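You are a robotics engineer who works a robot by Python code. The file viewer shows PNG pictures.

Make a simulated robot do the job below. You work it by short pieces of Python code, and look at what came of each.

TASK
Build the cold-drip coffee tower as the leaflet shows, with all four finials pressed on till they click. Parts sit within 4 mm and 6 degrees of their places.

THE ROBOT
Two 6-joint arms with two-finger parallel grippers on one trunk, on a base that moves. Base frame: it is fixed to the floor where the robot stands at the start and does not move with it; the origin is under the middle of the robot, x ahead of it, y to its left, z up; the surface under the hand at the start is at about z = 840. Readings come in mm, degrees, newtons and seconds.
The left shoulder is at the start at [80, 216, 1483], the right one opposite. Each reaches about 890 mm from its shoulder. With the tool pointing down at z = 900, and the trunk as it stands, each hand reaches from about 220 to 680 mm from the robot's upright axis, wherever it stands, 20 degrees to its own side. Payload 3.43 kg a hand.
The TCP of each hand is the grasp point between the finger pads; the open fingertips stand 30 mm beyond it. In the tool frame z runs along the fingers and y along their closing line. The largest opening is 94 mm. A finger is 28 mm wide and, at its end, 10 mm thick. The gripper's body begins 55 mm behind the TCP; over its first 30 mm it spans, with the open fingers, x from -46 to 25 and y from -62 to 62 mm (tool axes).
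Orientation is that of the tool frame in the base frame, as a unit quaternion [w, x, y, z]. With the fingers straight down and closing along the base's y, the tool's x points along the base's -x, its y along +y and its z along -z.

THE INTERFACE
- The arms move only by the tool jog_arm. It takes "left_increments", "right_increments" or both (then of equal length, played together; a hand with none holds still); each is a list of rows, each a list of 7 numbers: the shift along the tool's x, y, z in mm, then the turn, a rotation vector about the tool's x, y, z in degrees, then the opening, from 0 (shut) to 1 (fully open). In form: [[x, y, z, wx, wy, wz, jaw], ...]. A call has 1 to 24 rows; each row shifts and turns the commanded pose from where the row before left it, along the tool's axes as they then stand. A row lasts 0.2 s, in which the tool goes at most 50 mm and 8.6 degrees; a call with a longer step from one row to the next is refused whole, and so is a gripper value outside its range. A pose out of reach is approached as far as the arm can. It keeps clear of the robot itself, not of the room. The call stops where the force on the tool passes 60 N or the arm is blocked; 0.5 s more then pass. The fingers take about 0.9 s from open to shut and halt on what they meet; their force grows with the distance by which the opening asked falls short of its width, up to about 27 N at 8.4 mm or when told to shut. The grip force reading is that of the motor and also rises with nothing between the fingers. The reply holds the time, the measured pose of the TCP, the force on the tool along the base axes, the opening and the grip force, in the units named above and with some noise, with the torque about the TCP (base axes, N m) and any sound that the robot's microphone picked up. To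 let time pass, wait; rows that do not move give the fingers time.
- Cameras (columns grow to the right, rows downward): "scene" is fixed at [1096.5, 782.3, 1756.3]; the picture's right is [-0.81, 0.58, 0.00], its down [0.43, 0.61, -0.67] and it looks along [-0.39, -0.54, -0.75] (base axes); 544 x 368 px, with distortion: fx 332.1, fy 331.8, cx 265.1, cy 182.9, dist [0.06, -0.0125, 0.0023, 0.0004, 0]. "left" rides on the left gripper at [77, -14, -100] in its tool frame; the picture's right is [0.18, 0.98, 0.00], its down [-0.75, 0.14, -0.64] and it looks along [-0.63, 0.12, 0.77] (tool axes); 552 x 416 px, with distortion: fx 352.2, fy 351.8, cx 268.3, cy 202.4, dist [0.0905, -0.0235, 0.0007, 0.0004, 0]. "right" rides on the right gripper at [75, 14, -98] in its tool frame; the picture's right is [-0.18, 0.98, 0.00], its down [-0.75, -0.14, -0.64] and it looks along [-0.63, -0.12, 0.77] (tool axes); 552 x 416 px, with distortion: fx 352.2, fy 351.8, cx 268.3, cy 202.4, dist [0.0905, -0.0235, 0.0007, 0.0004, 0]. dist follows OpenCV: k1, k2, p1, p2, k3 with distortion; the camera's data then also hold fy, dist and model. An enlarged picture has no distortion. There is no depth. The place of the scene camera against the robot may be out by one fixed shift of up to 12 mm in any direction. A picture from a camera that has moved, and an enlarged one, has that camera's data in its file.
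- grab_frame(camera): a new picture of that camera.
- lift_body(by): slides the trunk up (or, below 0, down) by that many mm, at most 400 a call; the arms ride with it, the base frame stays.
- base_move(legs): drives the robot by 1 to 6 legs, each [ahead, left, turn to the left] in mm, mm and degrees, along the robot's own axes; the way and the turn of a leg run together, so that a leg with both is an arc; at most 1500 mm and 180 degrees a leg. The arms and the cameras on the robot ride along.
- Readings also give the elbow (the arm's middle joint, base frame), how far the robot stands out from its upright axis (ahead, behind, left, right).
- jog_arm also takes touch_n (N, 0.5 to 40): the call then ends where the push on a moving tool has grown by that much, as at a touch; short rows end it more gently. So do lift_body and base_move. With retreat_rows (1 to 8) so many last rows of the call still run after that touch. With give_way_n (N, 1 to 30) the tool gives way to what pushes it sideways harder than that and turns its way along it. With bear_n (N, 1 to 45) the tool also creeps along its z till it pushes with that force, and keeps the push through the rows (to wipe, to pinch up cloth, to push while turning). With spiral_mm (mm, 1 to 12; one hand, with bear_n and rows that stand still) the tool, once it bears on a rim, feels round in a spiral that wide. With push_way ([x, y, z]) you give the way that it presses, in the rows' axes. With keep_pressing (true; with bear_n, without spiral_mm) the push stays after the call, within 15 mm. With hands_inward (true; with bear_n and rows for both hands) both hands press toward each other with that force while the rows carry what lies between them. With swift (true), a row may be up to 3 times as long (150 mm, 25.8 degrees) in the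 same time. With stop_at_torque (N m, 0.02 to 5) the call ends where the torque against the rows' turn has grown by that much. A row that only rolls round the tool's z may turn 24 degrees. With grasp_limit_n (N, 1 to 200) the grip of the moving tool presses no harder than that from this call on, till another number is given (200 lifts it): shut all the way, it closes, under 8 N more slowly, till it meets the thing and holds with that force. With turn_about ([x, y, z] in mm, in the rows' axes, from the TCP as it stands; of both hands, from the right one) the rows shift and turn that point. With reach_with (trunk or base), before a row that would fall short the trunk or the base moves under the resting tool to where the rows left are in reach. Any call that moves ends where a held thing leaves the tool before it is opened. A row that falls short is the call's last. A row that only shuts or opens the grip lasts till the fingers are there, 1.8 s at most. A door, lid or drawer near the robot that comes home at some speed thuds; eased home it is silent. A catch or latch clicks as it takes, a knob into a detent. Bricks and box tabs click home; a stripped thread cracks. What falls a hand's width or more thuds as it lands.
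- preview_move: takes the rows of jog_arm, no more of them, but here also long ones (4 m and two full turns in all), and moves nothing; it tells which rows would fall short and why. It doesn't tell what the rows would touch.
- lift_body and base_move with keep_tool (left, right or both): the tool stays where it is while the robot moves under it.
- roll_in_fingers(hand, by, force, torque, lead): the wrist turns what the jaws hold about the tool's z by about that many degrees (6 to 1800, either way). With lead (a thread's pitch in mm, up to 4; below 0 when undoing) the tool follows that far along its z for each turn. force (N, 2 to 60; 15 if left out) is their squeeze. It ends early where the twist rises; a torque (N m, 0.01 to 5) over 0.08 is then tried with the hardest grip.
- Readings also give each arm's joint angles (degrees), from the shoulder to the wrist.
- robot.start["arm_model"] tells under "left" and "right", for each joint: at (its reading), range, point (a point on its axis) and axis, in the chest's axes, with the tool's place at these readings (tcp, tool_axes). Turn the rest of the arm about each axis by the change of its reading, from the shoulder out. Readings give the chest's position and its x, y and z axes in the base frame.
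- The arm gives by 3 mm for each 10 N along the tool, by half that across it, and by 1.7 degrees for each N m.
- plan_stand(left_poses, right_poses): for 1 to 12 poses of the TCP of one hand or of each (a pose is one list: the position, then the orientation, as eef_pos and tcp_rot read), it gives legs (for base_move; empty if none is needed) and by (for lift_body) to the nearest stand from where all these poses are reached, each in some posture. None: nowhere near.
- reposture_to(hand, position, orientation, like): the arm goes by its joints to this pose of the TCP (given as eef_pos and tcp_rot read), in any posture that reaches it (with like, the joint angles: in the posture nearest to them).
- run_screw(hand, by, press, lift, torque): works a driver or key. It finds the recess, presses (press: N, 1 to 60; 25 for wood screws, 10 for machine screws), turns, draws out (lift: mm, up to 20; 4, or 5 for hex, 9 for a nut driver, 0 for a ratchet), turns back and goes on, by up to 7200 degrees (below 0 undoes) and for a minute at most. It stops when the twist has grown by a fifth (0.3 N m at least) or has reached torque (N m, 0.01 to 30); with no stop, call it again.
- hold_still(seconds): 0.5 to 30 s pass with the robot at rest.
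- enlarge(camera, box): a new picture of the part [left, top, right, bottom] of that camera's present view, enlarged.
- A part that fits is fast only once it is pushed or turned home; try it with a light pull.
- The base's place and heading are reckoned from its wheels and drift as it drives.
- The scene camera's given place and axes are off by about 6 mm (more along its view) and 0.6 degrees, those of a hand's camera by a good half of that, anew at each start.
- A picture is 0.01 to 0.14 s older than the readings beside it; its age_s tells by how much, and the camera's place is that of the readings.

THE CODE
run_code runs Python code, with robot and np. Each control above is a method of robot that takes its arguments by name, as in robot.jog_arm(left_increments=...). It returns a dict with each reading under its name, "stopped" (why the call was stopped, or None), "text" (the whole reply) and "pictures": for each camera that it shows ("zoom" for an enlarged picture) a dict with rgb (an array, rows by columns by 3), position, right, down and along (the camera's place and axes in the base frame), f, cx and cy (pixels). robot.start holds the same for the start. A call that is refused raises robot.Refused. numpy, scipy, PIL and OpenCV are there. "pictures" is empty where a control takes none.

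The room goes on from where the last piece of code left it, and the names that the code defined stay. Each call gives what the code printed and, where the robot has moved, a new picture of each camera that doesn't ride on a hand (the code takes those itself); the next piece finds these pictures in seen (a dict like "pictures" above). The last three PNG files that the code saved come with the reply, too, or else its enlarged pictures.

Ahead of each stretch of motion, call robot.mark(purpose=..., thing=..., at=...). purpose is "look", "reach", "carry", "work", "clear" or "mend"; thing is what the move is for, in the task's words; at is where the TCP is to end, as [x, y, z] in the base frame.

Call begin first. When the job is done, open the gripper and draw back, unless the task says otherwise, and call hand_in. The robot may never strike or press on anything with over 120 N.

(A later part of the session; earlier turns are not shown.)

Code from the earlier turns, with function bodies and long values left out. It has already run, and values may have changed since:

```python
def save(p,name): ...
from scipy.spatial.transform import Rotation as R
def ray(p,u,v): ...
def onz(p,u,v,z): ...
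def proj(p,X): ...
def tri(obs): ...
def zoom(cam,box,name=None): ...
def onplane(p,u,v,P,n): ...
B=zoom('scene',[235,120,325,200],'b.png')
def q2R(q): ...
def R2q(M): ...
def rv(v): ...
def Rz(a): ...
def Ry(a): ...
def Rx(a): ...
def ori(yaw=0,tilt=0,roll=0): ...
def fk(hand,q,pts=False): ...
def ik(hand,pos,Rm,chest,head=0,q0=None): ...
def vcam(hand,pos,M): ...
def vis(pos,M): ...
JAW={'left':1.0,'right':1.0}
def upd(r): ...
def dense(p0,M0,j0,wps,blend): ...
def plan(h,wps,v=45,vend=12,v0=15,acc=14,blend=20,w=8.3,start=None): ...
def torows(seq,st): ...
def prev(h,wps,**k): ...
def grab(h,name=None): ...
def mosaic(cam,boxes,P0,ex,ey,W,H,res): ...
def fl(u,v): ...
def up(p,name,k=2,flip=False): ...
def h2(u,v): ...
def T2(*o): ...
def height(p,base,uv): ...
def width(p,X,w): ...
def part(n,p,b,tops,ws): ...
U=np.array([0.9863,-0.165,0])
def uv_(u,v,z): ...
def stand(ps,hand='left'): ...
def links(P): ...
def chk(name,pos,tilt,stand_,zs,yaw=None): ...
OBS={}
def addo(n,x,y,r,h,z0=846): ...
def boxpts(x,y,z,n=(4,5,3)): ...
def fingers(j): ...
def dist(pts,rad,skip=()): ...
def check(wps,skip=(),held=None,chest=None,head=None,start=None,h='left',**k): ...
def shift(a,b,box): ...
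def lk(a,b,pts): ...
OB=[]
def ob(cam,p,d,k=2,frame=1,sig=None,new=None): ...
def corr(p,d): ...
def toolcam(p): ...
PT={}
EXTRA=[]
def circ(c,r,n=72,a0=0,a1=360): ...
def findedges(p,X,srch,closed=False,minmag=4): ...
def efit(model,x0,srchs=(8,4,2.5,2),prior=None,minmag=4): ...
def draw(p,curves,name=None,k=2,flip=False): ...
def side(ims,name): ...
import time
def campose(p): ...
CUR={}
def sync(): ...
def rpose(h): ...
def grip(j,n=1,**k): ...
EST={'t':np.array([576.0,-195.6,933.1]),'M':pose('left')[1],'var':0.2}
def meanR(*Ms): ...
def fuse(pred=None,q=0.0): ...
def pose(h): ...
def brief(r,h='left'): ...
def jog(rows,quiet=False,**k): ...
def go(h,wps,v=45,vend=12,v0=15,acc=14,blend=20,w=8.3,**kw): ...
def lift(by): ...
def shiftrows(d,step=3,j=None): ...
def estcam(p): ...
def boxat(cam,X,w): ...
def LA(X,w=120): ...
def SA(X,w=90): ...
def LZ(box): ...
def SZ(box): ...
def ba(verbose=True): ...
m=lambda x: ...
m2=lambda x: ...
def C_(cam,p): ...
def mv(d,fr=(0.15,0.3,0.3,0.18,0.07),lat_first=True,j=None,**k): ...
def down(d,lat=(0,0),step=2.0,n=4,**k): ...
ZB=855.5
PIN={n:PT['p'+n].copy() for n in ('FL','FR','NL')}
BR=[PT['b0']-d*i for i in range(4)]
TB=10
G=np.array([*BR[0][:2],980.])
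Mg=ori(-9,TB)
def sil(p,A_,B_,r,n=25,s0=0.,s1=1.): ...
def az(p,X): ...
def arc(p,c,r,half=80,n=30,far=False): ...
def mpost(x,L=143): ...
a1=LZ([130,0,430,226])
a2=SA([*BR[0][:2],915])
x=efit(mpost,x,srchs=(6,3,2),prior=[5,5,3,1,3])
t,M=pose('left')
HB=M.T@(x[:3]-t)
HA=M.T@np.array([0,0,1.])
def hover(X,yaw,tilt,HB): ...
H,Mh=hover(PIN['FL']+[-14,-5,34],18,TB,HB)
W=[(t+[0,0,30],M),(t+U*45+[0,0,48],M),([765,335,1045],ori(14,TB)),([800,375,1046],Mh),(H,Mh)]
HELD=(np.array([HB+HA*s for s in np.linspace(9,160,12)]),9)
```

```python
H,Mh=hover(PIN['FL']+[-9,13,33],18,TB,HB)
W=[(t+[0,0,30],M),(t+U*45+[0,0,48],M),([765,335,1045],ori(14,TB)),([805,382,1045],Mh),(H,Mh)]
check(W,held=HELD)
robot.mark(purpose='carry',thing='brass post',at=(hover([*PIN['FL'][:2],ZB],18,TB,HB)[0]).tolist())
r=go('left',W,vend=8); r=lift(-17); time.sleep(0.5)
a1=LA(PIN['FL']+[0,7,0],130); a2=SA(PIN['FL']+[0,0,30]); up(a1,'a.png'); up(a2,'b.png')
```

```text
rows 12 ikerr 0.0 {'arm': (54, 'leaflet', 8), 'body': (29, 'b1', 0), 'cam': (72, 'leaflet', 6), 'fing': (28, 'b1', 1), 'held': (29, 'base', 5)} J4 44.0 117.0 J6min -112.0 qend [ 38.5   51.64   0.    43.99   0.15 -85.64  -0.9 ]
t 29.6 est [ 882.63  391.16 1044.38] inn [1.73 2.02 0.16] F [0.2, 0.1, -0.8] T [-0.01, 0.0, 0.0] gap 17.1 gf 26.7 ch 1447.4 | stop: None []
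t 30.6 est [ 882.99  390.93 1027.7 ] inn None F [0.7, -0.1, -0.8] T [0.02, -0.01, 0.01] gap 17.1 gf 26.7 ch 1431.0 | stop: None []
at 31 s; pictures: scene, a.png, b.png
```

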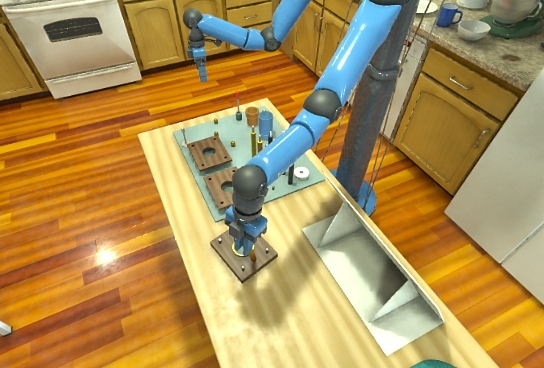

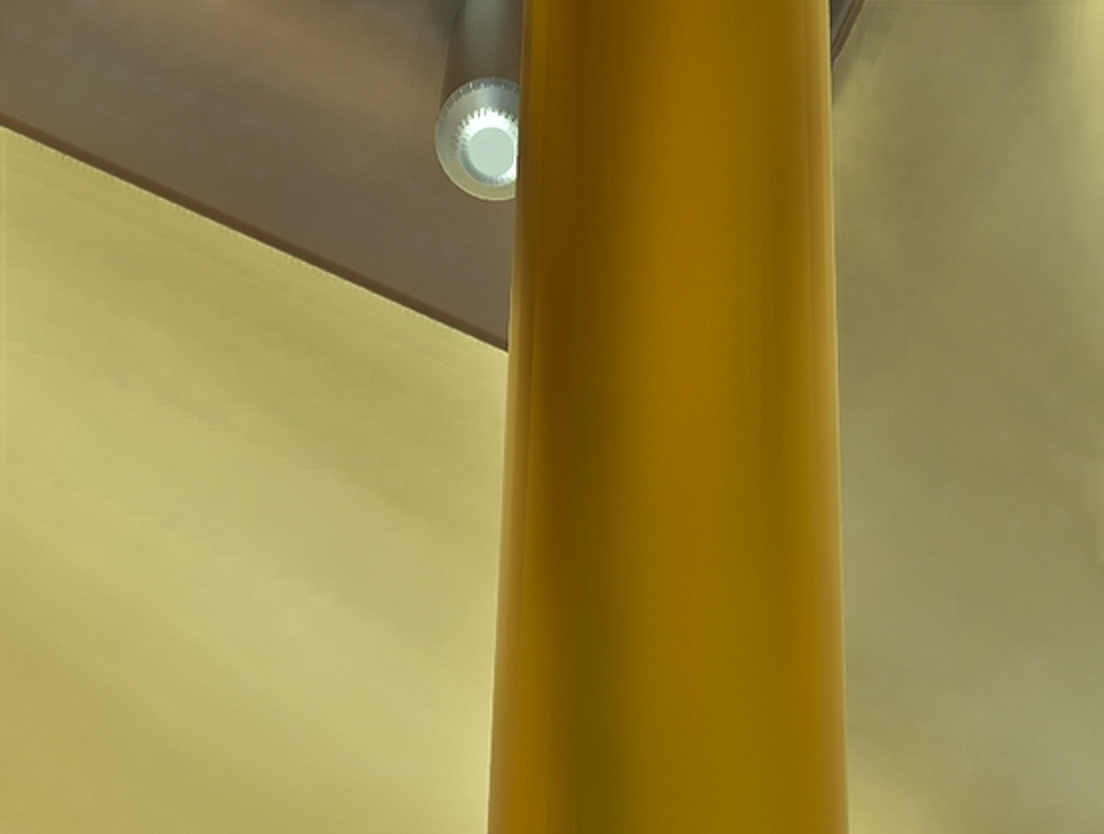

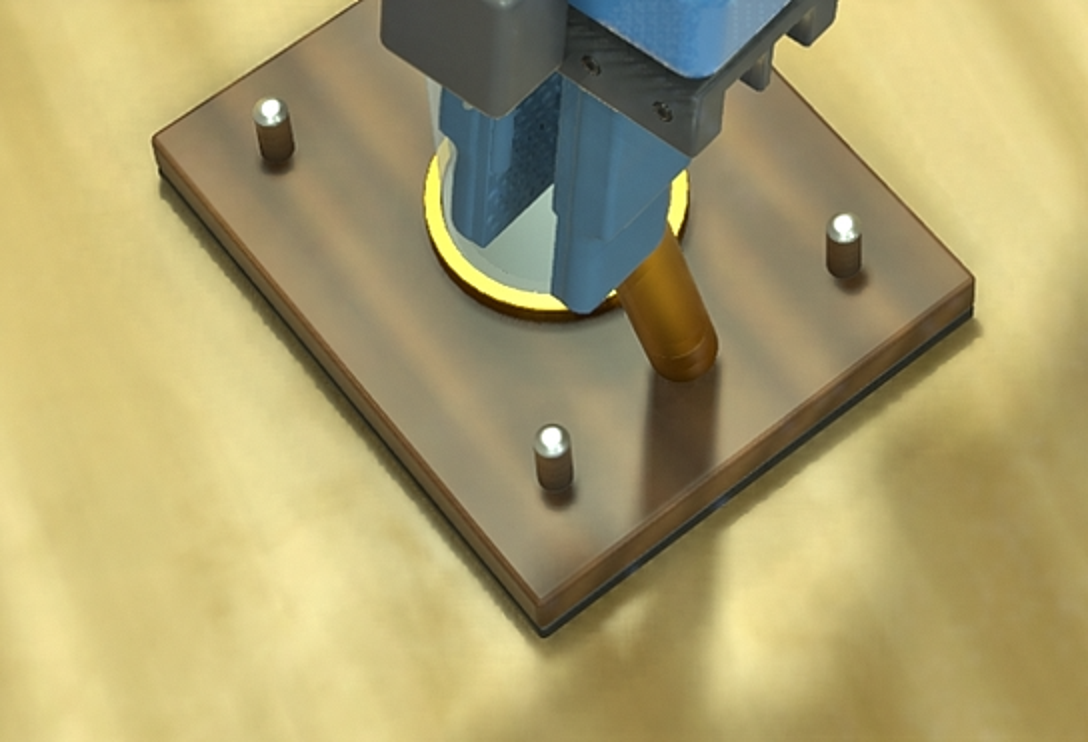

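```python
a3=SA([640,150,860]); up(a3,'a.png')
a1=LZ([130,0,430,226]); up(a1,'b.png')
```

```text
at 31 s; pictures: a.png, b.png
```

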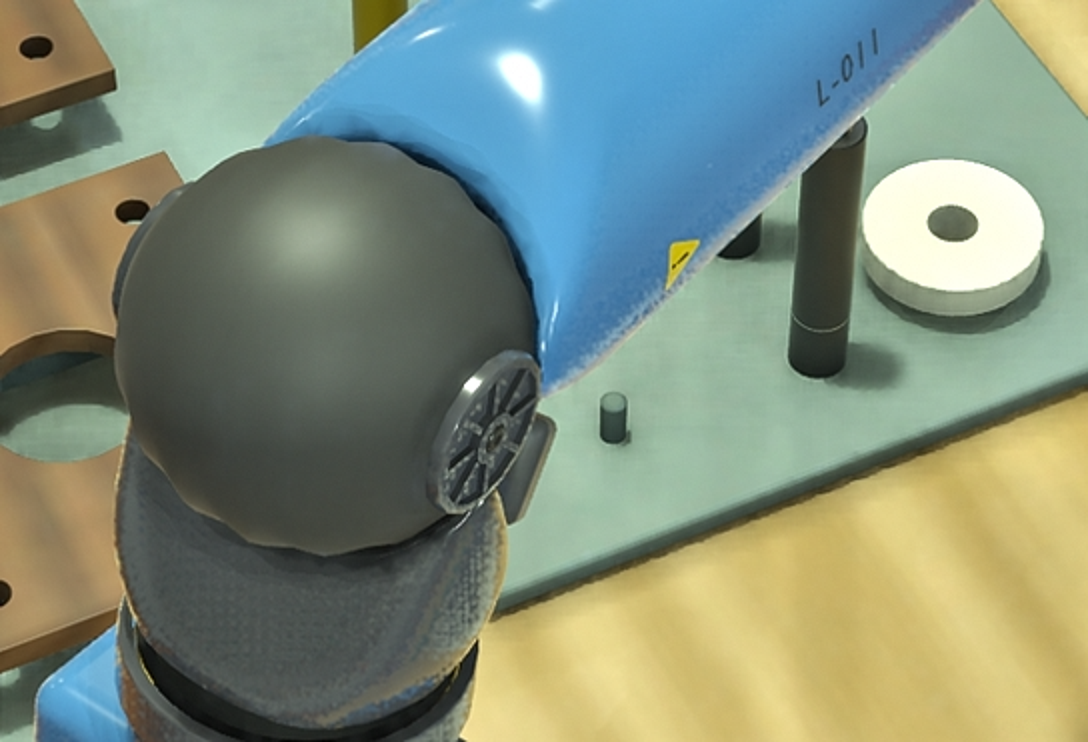

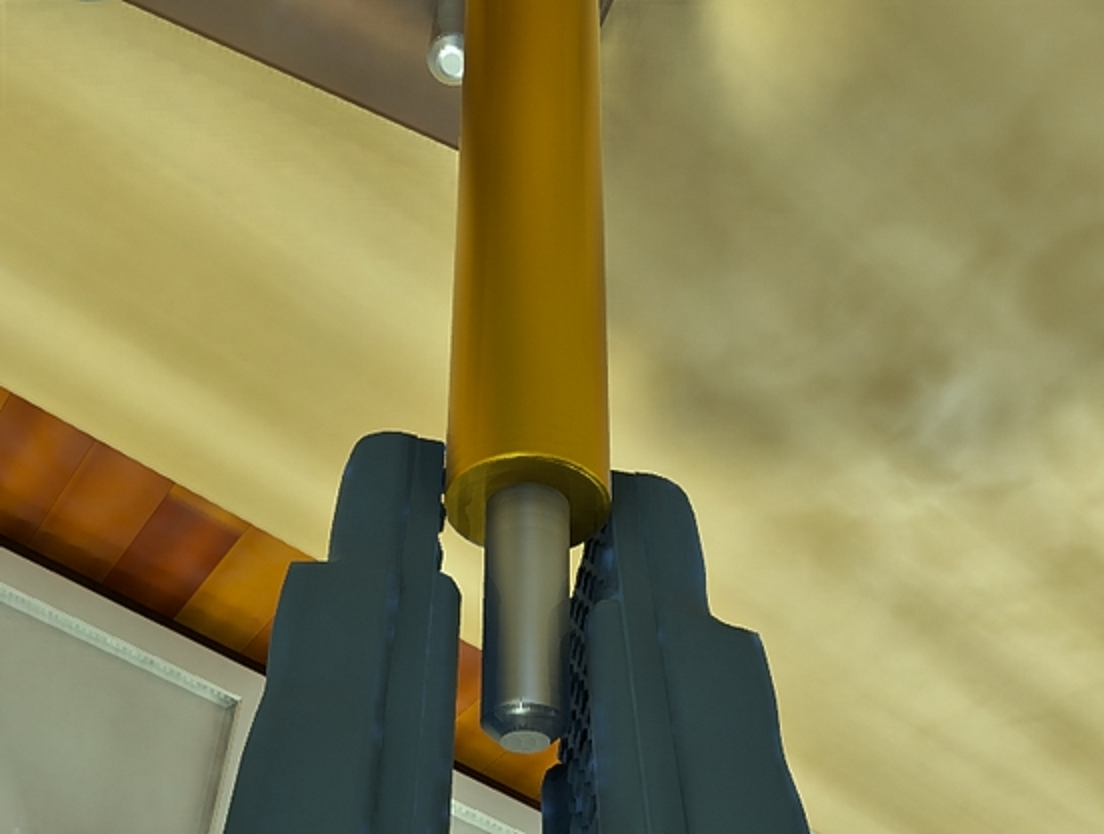

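```python
def circ3(c,ax,r,p=None,half=180,n=40,far=False):
    ax=np.array(ax)/np.linalg.norm(ax); w=(p['position']-c) if p is not None else np.array([1.,0,0]); w=w-ax*(w@ax); w/=np.linalg.norm(w); k=np.cross(ax,w)
    if far: w=-w
    a=np.radians(np.linspace(-half,half,n))[:,None]; return (p,c+r*(np.cos(a)*w+np.sin(a)*k))
a2=SA(PIN['FL']+[0,0,30])
def axis(a,b): v=np.array([np.tan(np.radians(a)),np.tan(np.radians(b)),1.]); return v/np.linalg.norm(v)
RP=8.85; LP=145.5
def mheld(x):
    b=x[:3]; ax=axis(*x[3:5]); tp=b+ax*x[5]
    return sil(a1,b,tp,RP,40,0.3,0.96)+[circ3(tp,ax,RP,a1,110)]+sil(a1,tp,tp+ax*24,4.4,12,0.3,0.95)+[circ3(b,ax,RP,a2,80)]+sil(a2,b,tp,RP,20,0.03,0.38)
o,d=ray(a1,*h2(528,503)); w=163/2; tp=o+d*(2*RP*a1['f']/w)/(d@a1['along']); print('top',tp)
o,d=ray(a2,*h2(684,355)); ss=np.linspace(900,1100,2001); X=o+d*ss[:,None]; i=np.argmin(np.abs(np.linalg.norm(X-tp,axis=1)-LP)+(X[:,2]>tp[2])*1e3); b=X[i]; print('bottom',b)
v=tp-b; x0=[*b,np.degrees(np.arctan2(v[0],v[2])),np.degrees(np.arctan2(v[1],v[2])),LP]
xh=efit(mheld,x0,srchs=(12,8,4,2,2),prior=[5,5,5,3,3,2])
side([draw(a1,[X for p,X in mheld(xh) if p is a1],k=1),draw(a2,[X for p,X in mheld(xh) if p is a2],k=1)],'a.png')
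t,M=pose('left'); ax=axis(*xh[3:5]); print('shoulder in tool',M.T@(xh[:3]+ax*xh[5]-t),'axis in tool',M.T@ax)
for n,q in dict(FR=(270,106),FL=(551,435),NL=(844,223)).items(): print(n,onz(a2,*h2(*q),873.3)-PIN[n])
Xp=onz(a3,*h2(614,436),843); print('peg',Xp,height(a3,Xp,(613,400)),width(a3,Xp,26))
```

```text
top [878.48 390.34 999.76]
bottom [849.49 371.87 858.38]
fit [850.56 372.78 864.73  11.1    7.03 141.14] n 207 med 0.28
shoulder in tool [ 9.86  0.46 24.13] axis in tool [-0.38  0.06 -0.92]
FR [-0.03 -0.23 -0.06]
FL [ 0.23  0.1  -0.03]
NL [ 0.    0.48 -0.03]
peg [629.08 170.87 843.  ] (np.float64(859.5511425421986), np.float64(0.5651674303234997)) 7.836616266318801
at 31 s; pictures: a.png
```

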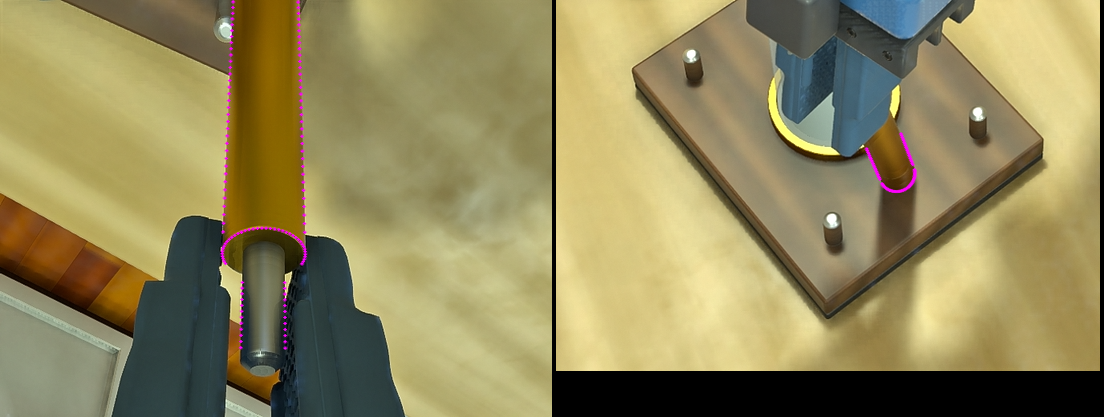

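```python
Bc=C_('scene',B); cur=[]
for n,c,L,PL in [(f'b{i}',BR[i],144.5,28) for i in range(4)]+[(f'd{i}',PT[f'd{i}'],100,22) for i in (0,1)]:
    def mp(x):
        b=x[:3]; tp=b+[0,0,x[4]]
        return sil(Bc,b,tp,x[3],30,0.02,0.95)+[arc(Bc,b,x[3]),arc(Bc,tp,x[3],80),(Bc,np.r_[circ(tp,x[3],8,az(Bc,tp)+85,az(Bc,tp)+135)]),(Bc,np.r_[circ(tp,x[3],8,az(Bc,tp)-135,az(Bc,tp)-85)])]
    x=efit(mp,[c[0],c[1],843,8.85,L],srchs=(4,2,1.5),prior=[.3,.3,3,1,3]); cur+=[X for p,X in mp(x)]
draw(Bc,cur,'a.png',k=2)
```

```text
fit [628.28 169.17 842.17   8.73 145.06] n 141 med 0.14
fit [619.53 114.78 842.14   8.76 145.39] n 141 med 0.17
fit [610.86  60.35 842.42   8.74 144.91] n 141 med 0.19
fit [602.11   5.96 842.69   8.76 144.62] n 141 med 0.12
fit [558.84 180.14 841.95   8.81 100.44] n 138 med 0.14
fit [550.44 126.1  842.5    8.68 100.16] n 140 med 0.1
at 31 s; pictures: a.png
```

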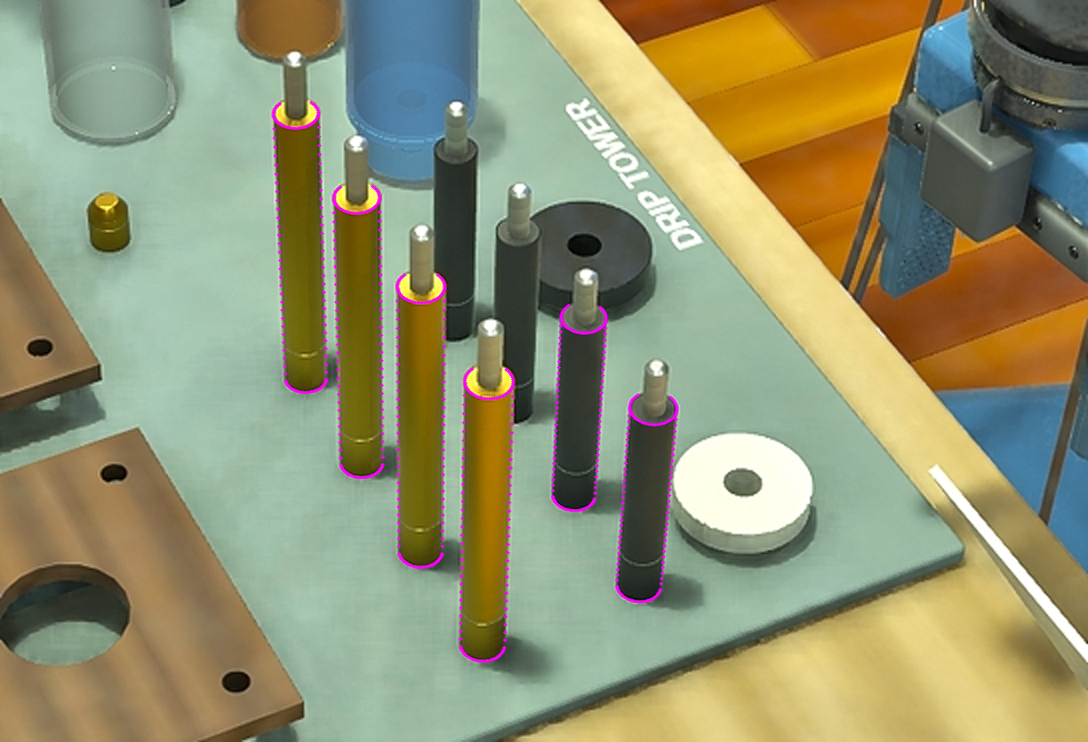

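```python
RP=8.75; LP=145.0; ZM=842.3
xh=efit(mheld,[*xh[:5],145],srchs=(6,4,2,2),prior=[5,5,5,3,3,0.02])
side([draw(a1,[X for p,X in mheld(xh) if p is a1],k=1),draw(a2,[X for p,X in mheld(xh) if p is a2],k=1)],'a.png')
t,M=pose('left'); ax=axis(*xh[3:5]); print('shoulder in tool',M.T@(xh[:3]+ax*xh[5]-t),'axis in tool',M.T@ax)
def align(ax,to=(0,0,1.)):
    v=np.cross(ax,to); s=np.linalg.norm(v); return R.from_rotvec(v/max(s,1e-9)*np.arcsin(min(1,s))).as_matrix()
HB=M.T@(xh[:3]-t); HA=M.T@ax
M2=align(ax)@M; H=PIN['FL']+[0,0,9]-M2@HB; print(H,H-t)
W=[(t+[0,0,22],M),(H,M2)]
seq,_=plan('left',W,v=8,v0=3,vend=3,acc=2,w=1.6,blend=8)
print(np.array([p+N@HB for p,N,j in seq]).T.round(0))
check(W,v=8,v0=3,vend=3,acc=2,w=1.6,blend=8)
```

```text
fit [850.94 373.01 865.43  10.58   6.74 145.  ] n 202 med 0.42
shoulder in tool [ 9.19  0.53 19.39] axis in tool [-0.37  0.06 -0.93]
[ 893.49  376.71 1048.69] [ 10.5  -14.22  20.99]
[[851. 851. 851. 852. 857. 862. 867. 872. 877. 882. 887. 890. 892.]
 [373. 373. 373. 373. 374. 374. 375. 376. 376. 377. 377. 378. 378.]
 [868. 873. 880. 886. 886. 885. 884. 884. 883. 883. 883. 882. 882.]]
rows 13 ikerr 0.0 {'arm': (71, 'leaflet', 11), 'body': (130, 'carafe', 0), 'cam': (137, 'carafe', 12), 'fing': (65, 'carafe', 0)} J4 44.0 62.0 J6min -89.0 qend [ 35.9   43.3    0.    61.54  -3.77 -82.93   0.98]
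at 31 s; pictures: a.png
```

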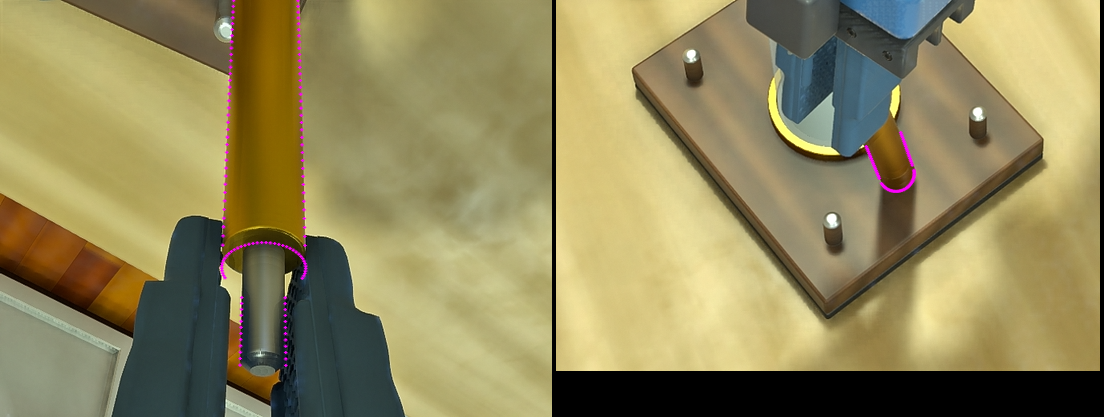

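```python
print(onz(a1,*h2(451,62),873.3)-PIN['FL'])
a1o=a1
def shifted(p,d):
    q=dict(p); q['position']=p['position']+d; return q
_=findedges(a1o,circ(PIN['FL'],2),2)
dd=PIN['FL']-onz(a1o,*h2(451,62),873.3)
def mh2(x):
    global a1
    a1=shifted(a1o,dd); return mheld(x)
for start in ([849.5+dd[0],371.9+dd[1],858.4,11.5,7.3,145],[850.3,372.4,861.5,11.2,7.1,145]):
    xh=efit(mh2,start,srchs=(10,6,4,2,2),prior=[5,5,5,3,3,0.02])
side([draw(a1,[X for p,X in mh2(xh) if p['f']==a1['f']],k=1),draw(a2,[X for p,X in mh2(xh) if p is a2],k=1)],'a.png')
t,M=pose('left'); t=t+dd; ax=axis(*xh[3:5]); print('shoulder in tool',M.T@(xh[:3]+ax*xh[5]-t),'axis in tool',M.T@ax)
```

```text
[-0.29  1.42 -0.03]
fit [849.78 371.08 861.44  11.06   6.87 145.  ] n 206 med 0.43
fit [849.86 371.06 861.62  10.97   6.85 145.  ] n 207 med 0.42
shoulder in tool [10.35  0.36 23.3 ] axis in tool [-0.38  0.06 -0.92]
at 31 s; pictures: a.png
```

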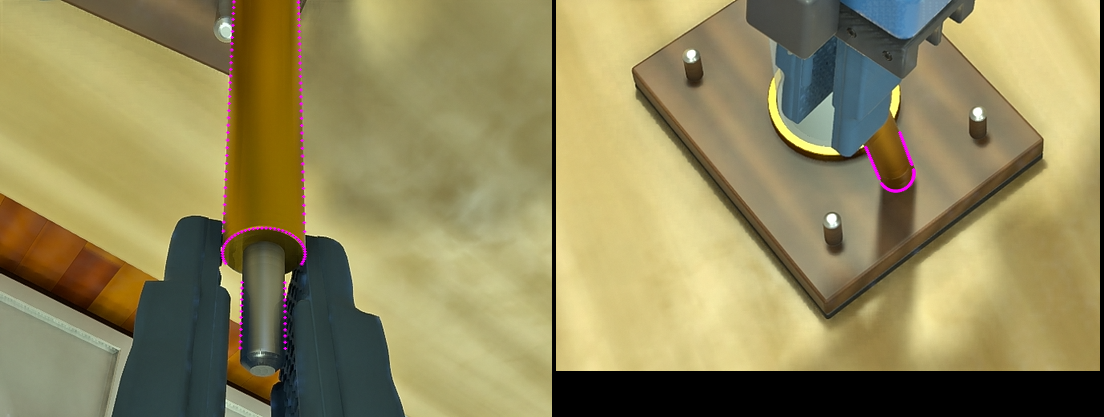

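```python
EST['t']=t.copy(); EST['var']=0.15
HB=M.T@(xh[:3]-t); HA=M.T@ax
M2=align(ax)@M; H=PIN['FL']+[0,0,7]-M2@HB; print(H,H-t)
W=[(t+[0,0,22],M),(H,M2)]
robot.mark(purpose='mend',thing='brass post',at=H.tolist())
r=go('left',W,v=8,v0=3,vend=3,acc=2,w=1.6,blend=8); time.sleep(0.7)
a1=a1o=LZ([130,0,430,226]); a2=SA(PIN['FL']+[0,0,30])
t,M=pose('left'); ax=M@HA; x0=[*(t+M@HB),np.degrees(np.arctan2(ax[0],ax[2])),np.degrees(np.arctan2(ax[1],ax[2])),145]
xh=efit(mheld,x0,srchs=(6,4,2,2),prior=[1,1,.5,1,1,0.02]); print(np.array(x0))
save(a1,'a.png'); draw(a2,[X for p,X in mheld(xh) if p is a2],'b.png',k=2)
```

```text
[ 892.97  376.49 1050.76] [  9.7  -13.02  23.03]
t 33.4 est [ 892.86  376.8  1050.7 ] inn [-0.3   0.85 -0.15] F [1.3, -0.5, -1.3] T [0.03, -0.02, -0.02] gap 17.1 gf 27.0 ch 1431.0 | stop: None []
fit [890.35 377.6  880.19   0.5    0.25 145.  ] n 210 med 0.28
[891.89 378.03 880.27  -0.08   0.09 145.  ]
at 33 s; pictures: scene, a.png, b.png
```

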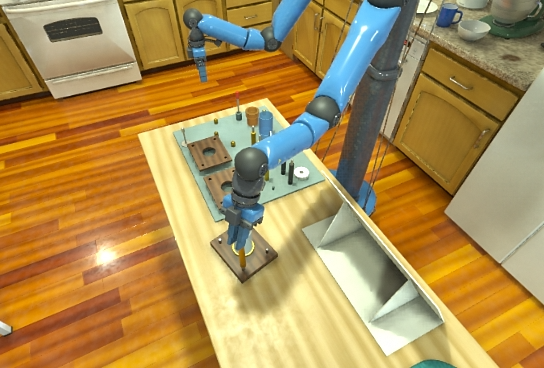

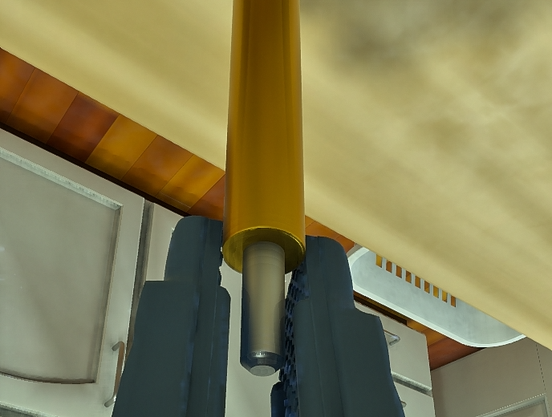

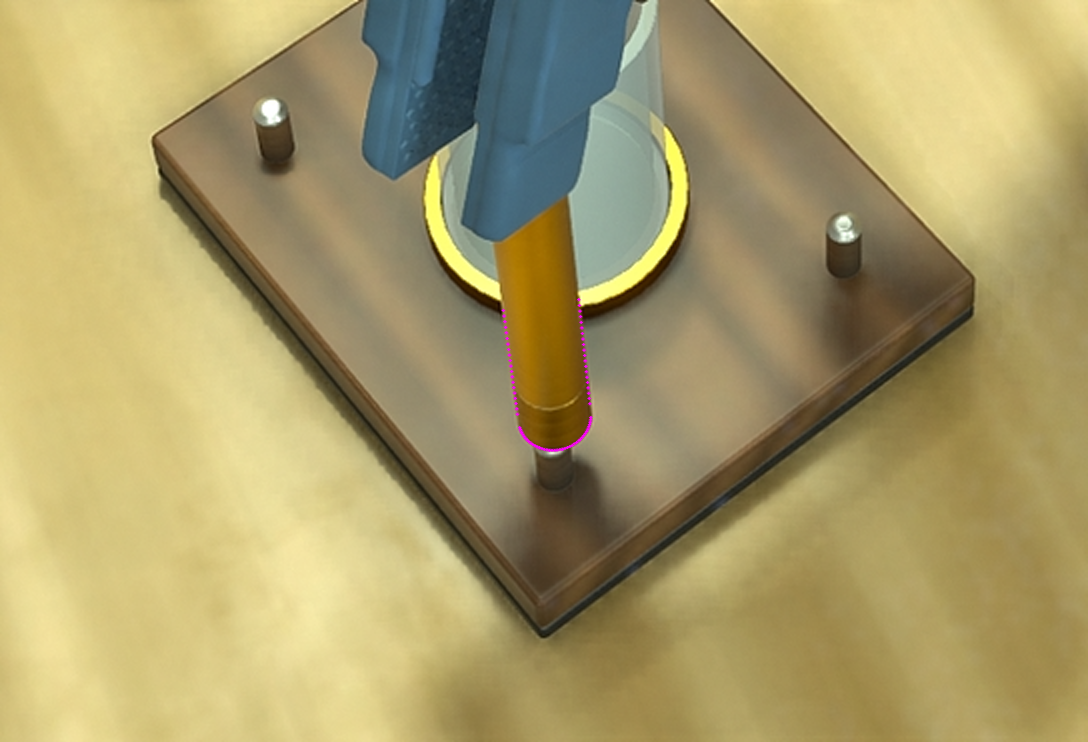

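```python
r=down(30,(1.5,0.45),step=2.0,n=3)
a1=LZ([130,0,430,226]); a2=SA(PIN['FL']+[0,0,30]); side([a1['rgb'],a2['rgb']],'a.png')
```

```text
t 34.8 est [ 893.5   377.73 1047.33] inn None F [-1.0, 0.1, 0.0] T [-0.03, 0.01, 0.01] gap 17.1 gf 27.1 ch 1431.0 | stop: stopped in row 5 (left hand): the force on the tool changed by as much as was asked; the commanded pose now lies on the row's line, as far along as the tool got ["stopped in row 5 (left hand): the force on the tool changed by as much as was asked; the commanded pose now lies on the row's line, as far along as the tool got"]
sank 3.4
at 35 s; pictures: scene, a.png
```

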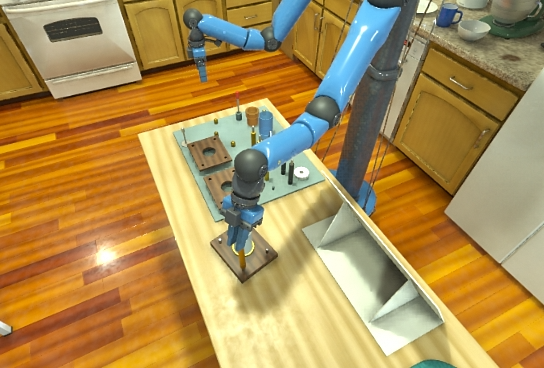

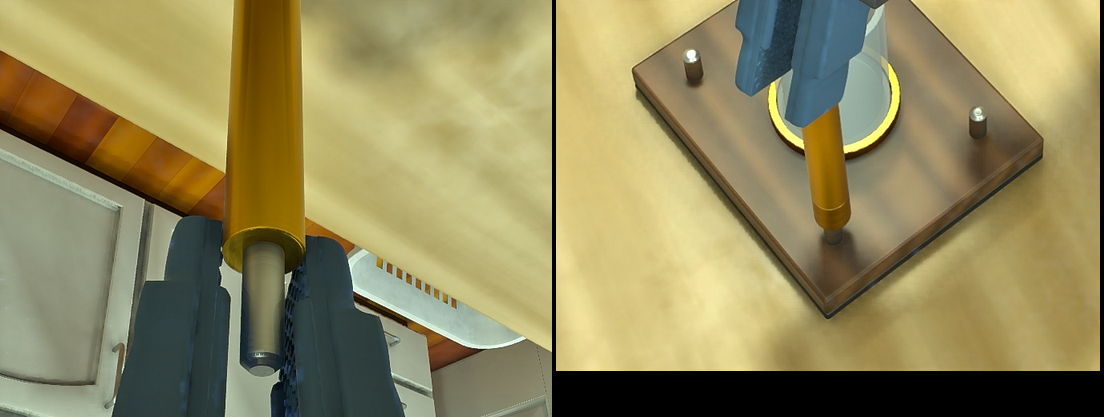

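```python
a2=SA(PIN['FL']+[0,0,10],60)
for z in (876.8,873.3,872):
    def mb(x):
        b=np.array([x[0],x[1],z]); ax=axis(*x[2:4]); tp=b+ax*145
        return [circ3(b,ax,RP,a2,80)]+sil(a2,b,tp,RP,30,0.03,0.6)
    x=efit(mb,[891.8+(z-876.8)*.23,378+(z-876.8)*.46,0.5,0.25],srchs=(6,3,2),prior=[3,3,.3,.3])
def mpin(x): return [arc(a2,[x[0],x[1],ZB],4.4,80,20)]+sil(a2,[x[0],x[1],ZB],[x[0],x[1],ZB+17],4.4,6,0.05,0.2)
xp=efit(mpin,PIN['FL'][:2],srchs=(3,2),minmag=2)
draw(a2,[X for p,X in mb(x)]+[X for p,X in mpin(xp)],'a.png',k=2)
print(rpose('left')[0],CUR['pose'][0])
```

```text
fit [891.51 378.29   0.7    0.25] n 104 med 0.3
fit [890.7  376.68   0.66   0.25] n 103 med 0.36
fit [890.4  376.08   0.64   0.25] n 103 med 0.4
fit [892.25 378.15] n 30 med 0.33
[ 894.4  378.1 1047.6] [ 892.6   377.36 1047.06]
at 35 s; pictures: a.png
```

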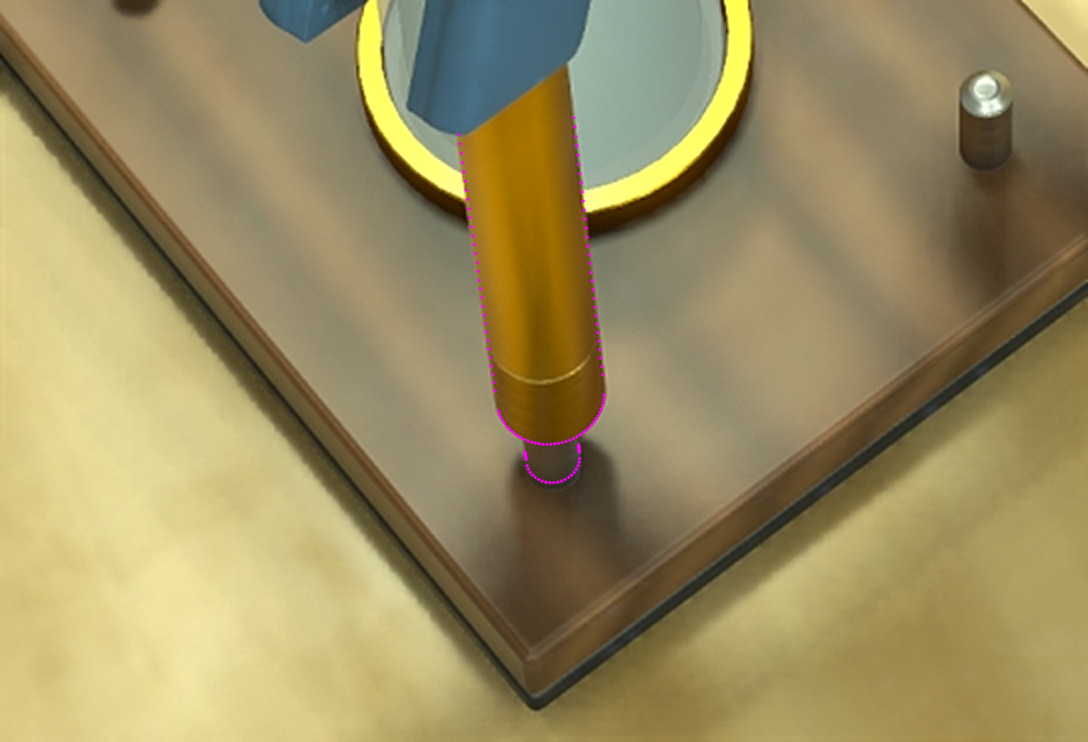

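```python
M=EST['M']; z0=EST['t'][2]
rows=[list(M.T@np.array(d))+[0,0,0,0] for d in [(0.5,0.45,1.0),(1.0,0.9,0.0)]+[(0,0,-1.5)]*4+[(0,0,-2.5)]*8]
r=jog(rows,touch_n=4); print(z0-EST['t'][2])
a1=LZ([130,0,430,226]); a2=SA(PIN['FL']+[0,0,10],60); side([a1['rgb'],a2['rgb']],'a.png')
```

```text
t 38.2 est [ 894.97  379.17 1026.91] inn None F [0.7, -0.6, -0.2] T [0.01, -0.01, 0.01] gap 17.1 gf 27.0 ch 1431.0 | stop: stopped in row 14 (left hand): the force on the tool changed by as much as was asked; the commanded pose now lies on the row's line, as far along as the tool got ["stopped in row 14 (left hand): the force on the tool changed by as much as was asked; the commanded pose now lies on the row's line, as far along as the tool got"]
20.426279109975894
at 38 s; pictures: scene, a.png
```

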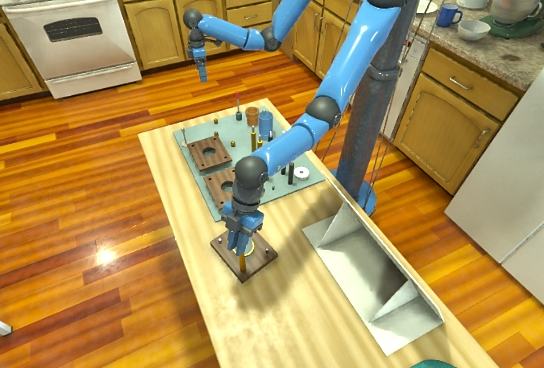

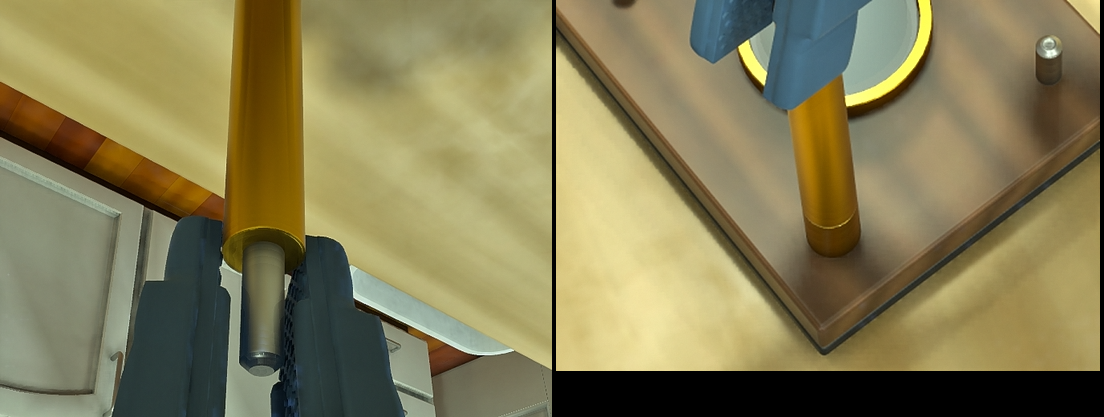

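```python
t,M=pose('left')
robot.mark(purpose='clear',thing='brass post',at=(t+[0,0,45]).tolist())
r=grip(0.45)
OBS['FL']=np.array([*PIN['FL'][:2],9,855,1031.])
def gpose(c,z,yaw,tilt,dz=12):
    Mg=ori(yaw,tilt); return np.array([c[0],c[1],z-dz])-Mg@np.array([0,0,dz/np.cos(np.radians(tilt))]),Mg
G,Mg=gpose(BR[1],979,-9,TB); print(G)
W=[(t+[-25,-8,38],M,0.45),([790,290,1040],ori(8,TB)),(G+U*60+[0,0,15],Mg,0.45),(G+U*25+[0,0,2],Mg,0.45),(G,Mg,0.45)]
check(W,skip=('b1',))
robot.mark(purpose='reach',thing='brass post',at=G.tolist())
r=go('left',W,vend=8); time.sleep(0.5)
def standing(c,L,zb=ZM,show=True):
    global a1,a2
    a1=LZ([130,0,430,226]); t,M=pose('left')
    def mp(x):
        b=np.array([x[0],x[1],x[2]]); tp=b+[0,0,L]
        return sil(a1,b,tp,RP,40,0.02,0.95)+[arc(a1,tp,RP,130),arc(a1,b,RP)]
    x=efit(mp,[c[0],c[1],zb],srchs=(14,8,4,2),prior=[3,3,1.5])
    if show: draw(a1,[X for p,X in mp(x)],'a.png',k=1)
    off=M.T@(np.array([x[0],x[1],t[2]-12])-t); print('off',off,'vs known',x[:2]-c[:2]); return x,off
x,off=standing(BR[1],145)
a2=SA([*PIN['FL'][:2],940],110); save(a2,'b.png')
```

```text
t 39.0 est [ 895.08  379.01 1026.87] inn [ 0.21 -0.31 -0.06] F [0.0, -0.1, 0.4] T [-0.01, 0.0, 0.0] gap 42.2 gf 0.1 ch 1431.0 | stop: None ['left_mean force: [0.0, -0.15, 0.24]', 'right_mean force: [0.05, -0.04, 0.13]']
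[617.41 115.12 979.  ]
rows 13 ikerr 0.0 {'arm': (59, 'b2', 11), 'body': (13, 'b2', 11), 'cam': (46, 'b2', 10), 'fing': (7, 'b2', 12)} J4 63.0 118.0 J6min -109.0 qend [   9.94   -0.76    0.    118.01   -0.12 -107.25    0.61]
t 42.0 est [617.83 114.38 978.86] inn [ 0.64 -1.13 -0.21] F [0.3, 0.2, 0.5] T [0.01, -0.02, 0.01] gap 42.2 gf 0.0 ch 1431.0 | stop: None []
fit [618.94 115.15 845.09] n 129 med 0.43
off [ 1.1   0.92 11.99] vs known [-0.56  0.36]
at 42 s; pictures: scene, a.png, b.png
```

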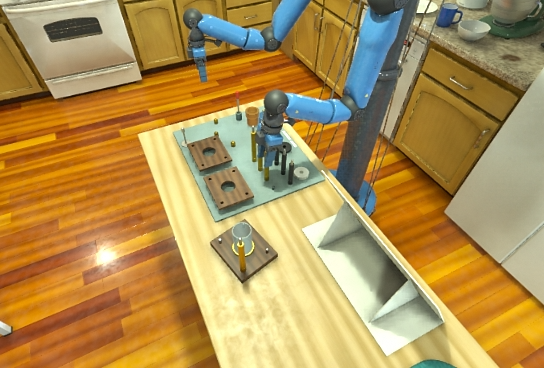

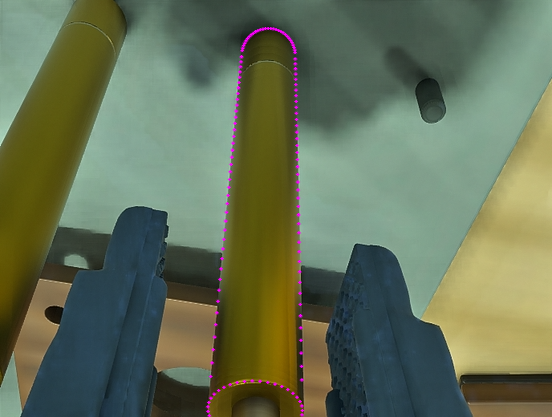

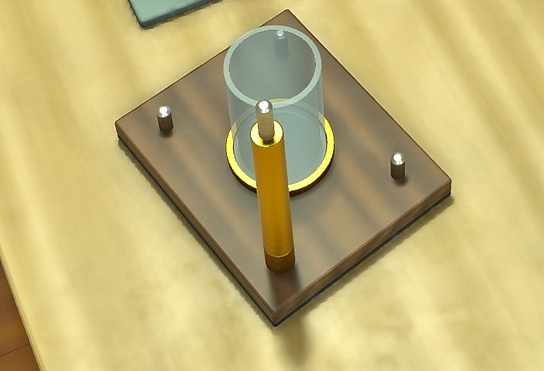

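```python
def obX(cam,p,d,sig=0.8):
    for n,X in d.items():
        u,v=proj(p,X)[0]; OB.append((cam,1,p['raw'],n,u,v,sig))
def mp(x):
    b=np.array([x[0],x[1],x[2]]); tp=np.array([x[3],x[4],x[2]+145])
    return sil(a1,b,tp,RP,40,0.02,0.95)+[arc(a1,tp,RP,130),arc(a1,b,RP)]
xx=efit(mp,[*x,*x[:2]],srchs=(3,2,1.5),prior=[3,3,3,3,3])
obX('left',a1,dict(b1b=xx[:3],b1s=[xx[3],xx[4],xx[2]+145]),sig=1.0)
obX('scene',Bc,dict(b1b=[619.53,114.78,842.14],b1s=[619.53,114.78,842.14+145.39]),sig=0.5)
ob('left',a1['raw'],dict(peg0=(431.5,114.5)),k=1,sig=1.5); ob('scene',a3['raw'],dict(peg0=(613,401)),sig=1)
EXTRA.append(lambda P:np.r_[P['b1b'][:2]-P['b1s'][:2]]/0.3)
ba()
a1=C_('left',a1); xx=efit(mp,xx,srchs=(8,4,2,1.5),prior=[3,3,3,3,3]); t,M=pose('left'); print(M.T@(np.array([xx[3],xx[4],t[2]-12])-t))
```

```text
fit [618.48 115.02 846.42 617.36 115.31] n 134 med 0.19
left [ 0.13 -1.85 -0.57 -0.09  0.02  0.06] sd [0.38 0.48 1.77 0.14 0.13 0.09] 
scene [  1.21   4.85 -19.48  -0.23  -0.26  -0.11] sd [2.78 3.05 4.6  0.13 0.13 0.11] 
frame [-1.06  1.67  0.05 12.98 -1.3 ] rms 0.44207741204231893
[]
pose errs max [0.38 0.58 0.74 0.04 0.04 0.05]
{'b0': [628.5, 169.1, 1015.4], 'b1b': [620.4, 115.5, 842.6], 'b1s': [620.5, 115.6, 988.6], 'b3': [602.3, 5.8, 1015.3], 'd0': [558.9, 180.1, 965.3], 'd1': [550.5, 126.0, 965.3], 'd2': [541.9, 71.6, 965.3], 'd3': [533.5, 17.4, 965.4], 'f0': [624.2, -116.7, 865.1], 'f1': [650.4, -208.8, 865.0], 'f2': [607.0, -288.1, 865.0], 'fd': [777.3, -238.0, 846.3], 'ft': [777.3, -238.1, 928.3], 'mat0': [789.1, -343.7, 840.7], 'pFL': [892.4, 378.1, 873.0], 'pFR': [901.7, 258.5, 873.0], 'pNL': [800.7, 371.1, 873.0], 'peg0': [629.8, 169.8, 858.2]} [ 786.94 -201.81  874.04]
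fit [618.91 115.06 846.06 617.62 115.29] n 133 med 0.17
[ 2.41  0.85 11.76]
at 42 s; pictures: none, as the robot has not moved
```

```python
def mp(x):
    b=np.array([x[0],x[1],x[2]]); tp=b+[0,0,145.2]
    return sil(a1,b,tp,x[3],60,0.02,0.97)+[arc(a1,tp,x[3],130),arc(a1,b,x[3])]
a1=LZ([150,0,410,245])
xx=efit(mp,[619.5,115.2,844.5,8.85],srchs=(5,3,2,1.5))
a4=LA([*BR[1][:2],992],90); a5=LA([*BR[1][:2],850],90)
side([draw(a4,[X for p,X in mp(xx)],k=1),draw(a5,[X for p,X in mp(xx)],k=1)],'a.png'); print(EST['t'],rpose('left')[0],CUR['pose'][0])
```

```text
fit [619.99 115.18 844.05   8.92] n 177 med 0.18
[617.83 114.38 978.86] [617.7 113.8 978.3] [618.39 114.2  979.28]
at 42 s; pictures: a.png
```

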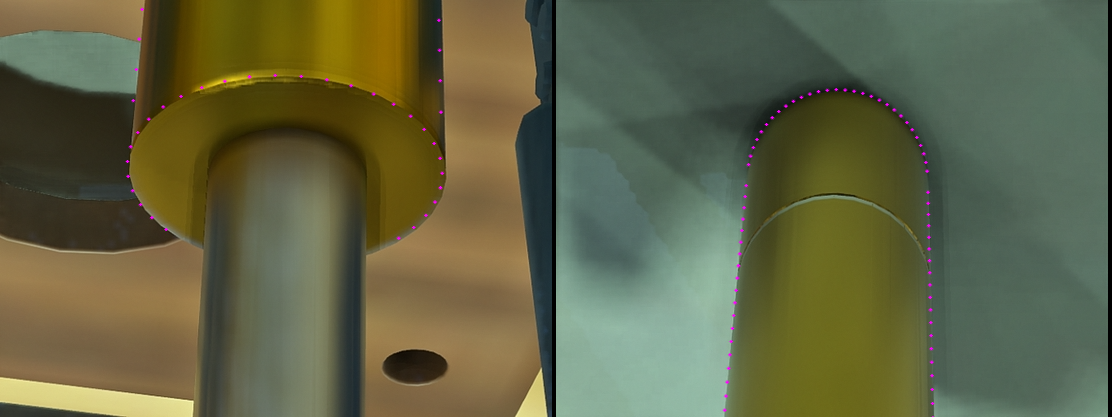

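```python
RP=8.9
PIN={n:PT['p'+n].copy() for n in ('FL','FR','NL')}; PIN['NR']=PIN['FR']+PIN['NL']-PIN['FL']; TC=np.mean(list(PIN.values()),0)[:2]
d=(PT['b0']-PT['b3'])/3; BR=[PT['b0']-d*i+[0.3,0.3,0] for i in range(4)]; ZB=855.0; ZM=842.5
def shut(off,j=0.3):
    return jog([[off[0]/2,off[1]/2,0,0,0,0,(JAW['left']+j)/2],[off[0]/2,off[1]/2,0,0,0,0,j],[0,0,0,0,0,0,0.0]])
def pull(h=24,n=12):
    M=EST['M']; st=np.array([2,3,4,5,5,5.]); st*=h/st.sum()
    return jog([list(M.T@np.array([0,0,s]))+[0,0,0,0] for s in st],touch_n=n)
def inhand(L,HB,HA,name='a.png'):
    a=LZ([150,0,410,245]); t,M=pose('left')
    def mp(x):
        b=x[:3]; ax=axis(*x[3:5]); tp=b+ax*L
        return sil(a,b,tp,RP,50,0.02,0.75)+[circ3(tp,ax,RP,a,70),circ3(b,ax,RP,a,80)]
    ax=M@HA; x0=[*(t+M@HB),np.degrees(np.arctan2(ax[0],ax[2])),np.degrees(np.arctan2(ax[1],ax[2]))]
    x=efit(mp,x0,srchs=(10,5,3,2),prior=[3,3,1,1.5,1.5]); draw(a,[X for p,X in mp(x)],name,k=1)
    hb,ha=M.T@(x[:3]-t),M.T@axis(*x[3:5]); print('HB',hb,'change',hb-HB); return hb,ha
r=shut([0,0.5]); t,M=pose('left'); HB=M.T@(np.array([xx[0],xx[1],843.5])-t); HA=M.T@np.array([0,0,1.])
robot.mark(purpose='carry',thing='brass post',at=(hover([*PIN['FR'][:2],ZB],7,TB,HB)[0]).tolist())
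r=pull(); OBS.pop('b1'); HB,HA=inhand(145.2,HB,HA)
```

```text
t 43.6 est [617.82 114.75 978.75] inn [-0.22 -0.31 -0.29] F [-0.4, 0.3, -0.5] T [0.01, -0.05, -0.02] gap 17.6 gf 26.7 ch 1431.0 | stop: None []
t 45.2 est [ 617.9   114.66 1002.72] inn [ 0.25 -0.29 -0.09] F [-0.3, -0.2, -0.5] T [0.02, 0.01, -0.01] gap 17.6 gf 27.2 ch 1431.0 | stop: None []
fit [620.04 114.83 868.15  -0.09   0.02] n 175 med 0.09
HB [ 20.89   0.41 132.95] change [-0.19 -0.28 -0.66]
at 45 s; pictures: scene, a.png
```

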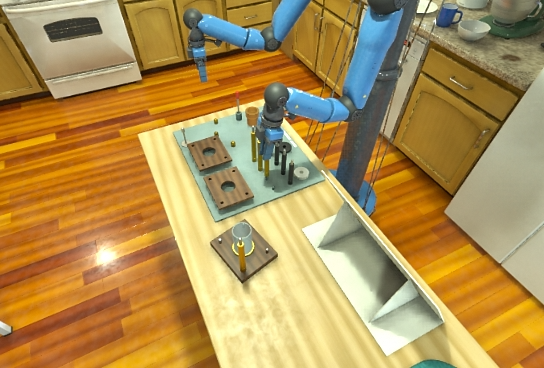

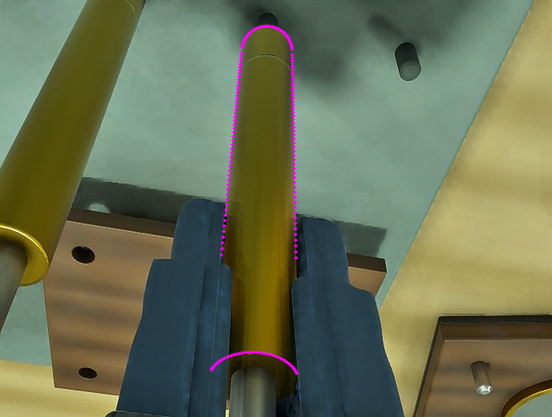

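```python
t,M=pose('left')
HELD=(np.array([HB+HA*s for s in np.linspace(9,160,12)]),9)
OBS['s0'][:3]=[764,84,85]; OBS['s1'][:3]=[733,-113,85]; OBS['s0'][4]=OBS['s1'][4]=876
H,Mh=hover(PIN['FR']+[-4,-15,14],7,TB,HB)
W=[(t+U*10+[0,0,16],M),(t+U*50+[0,0,27],M),([820,195,1031],ori(4,TB)),(H,Mh)]
check(W,held=HELD,blend=12)
r=go('left',W,vend=8,blend=12); time.sleep(0.7)
a1=LA(PIN['FR']+[0,-7,0],130); a2=SA(PIN['FR']+[0,0,20],70); up(a1,'a.png'); up(a2,'b.png')
```

```text
rows 10 ikerr 0.0 {'arm': (91, 'b2', 0), 'body': (47, 'b2', 0), 'cam': (80, 'b2', 2), 'fing': (28, 'b2', 0), 'held': (12, 'base', 9)} J4 53.0 121.0 J6min -115.0 qend [ 25.47  46.49   0.    52.81  -0.2  -89.31   1.11]
t 47.8 est [ 894.85  243.96 1021.59] inn [-0.62  1.88  0.07] F [-0.6, -1.2, -2.2] T [-0.01, 0.01, 0.0] gap 17.5 gf 26.4 ch 1431.0 | stop: None []
at 48 s; pictures: scene, a.png, b.png
```

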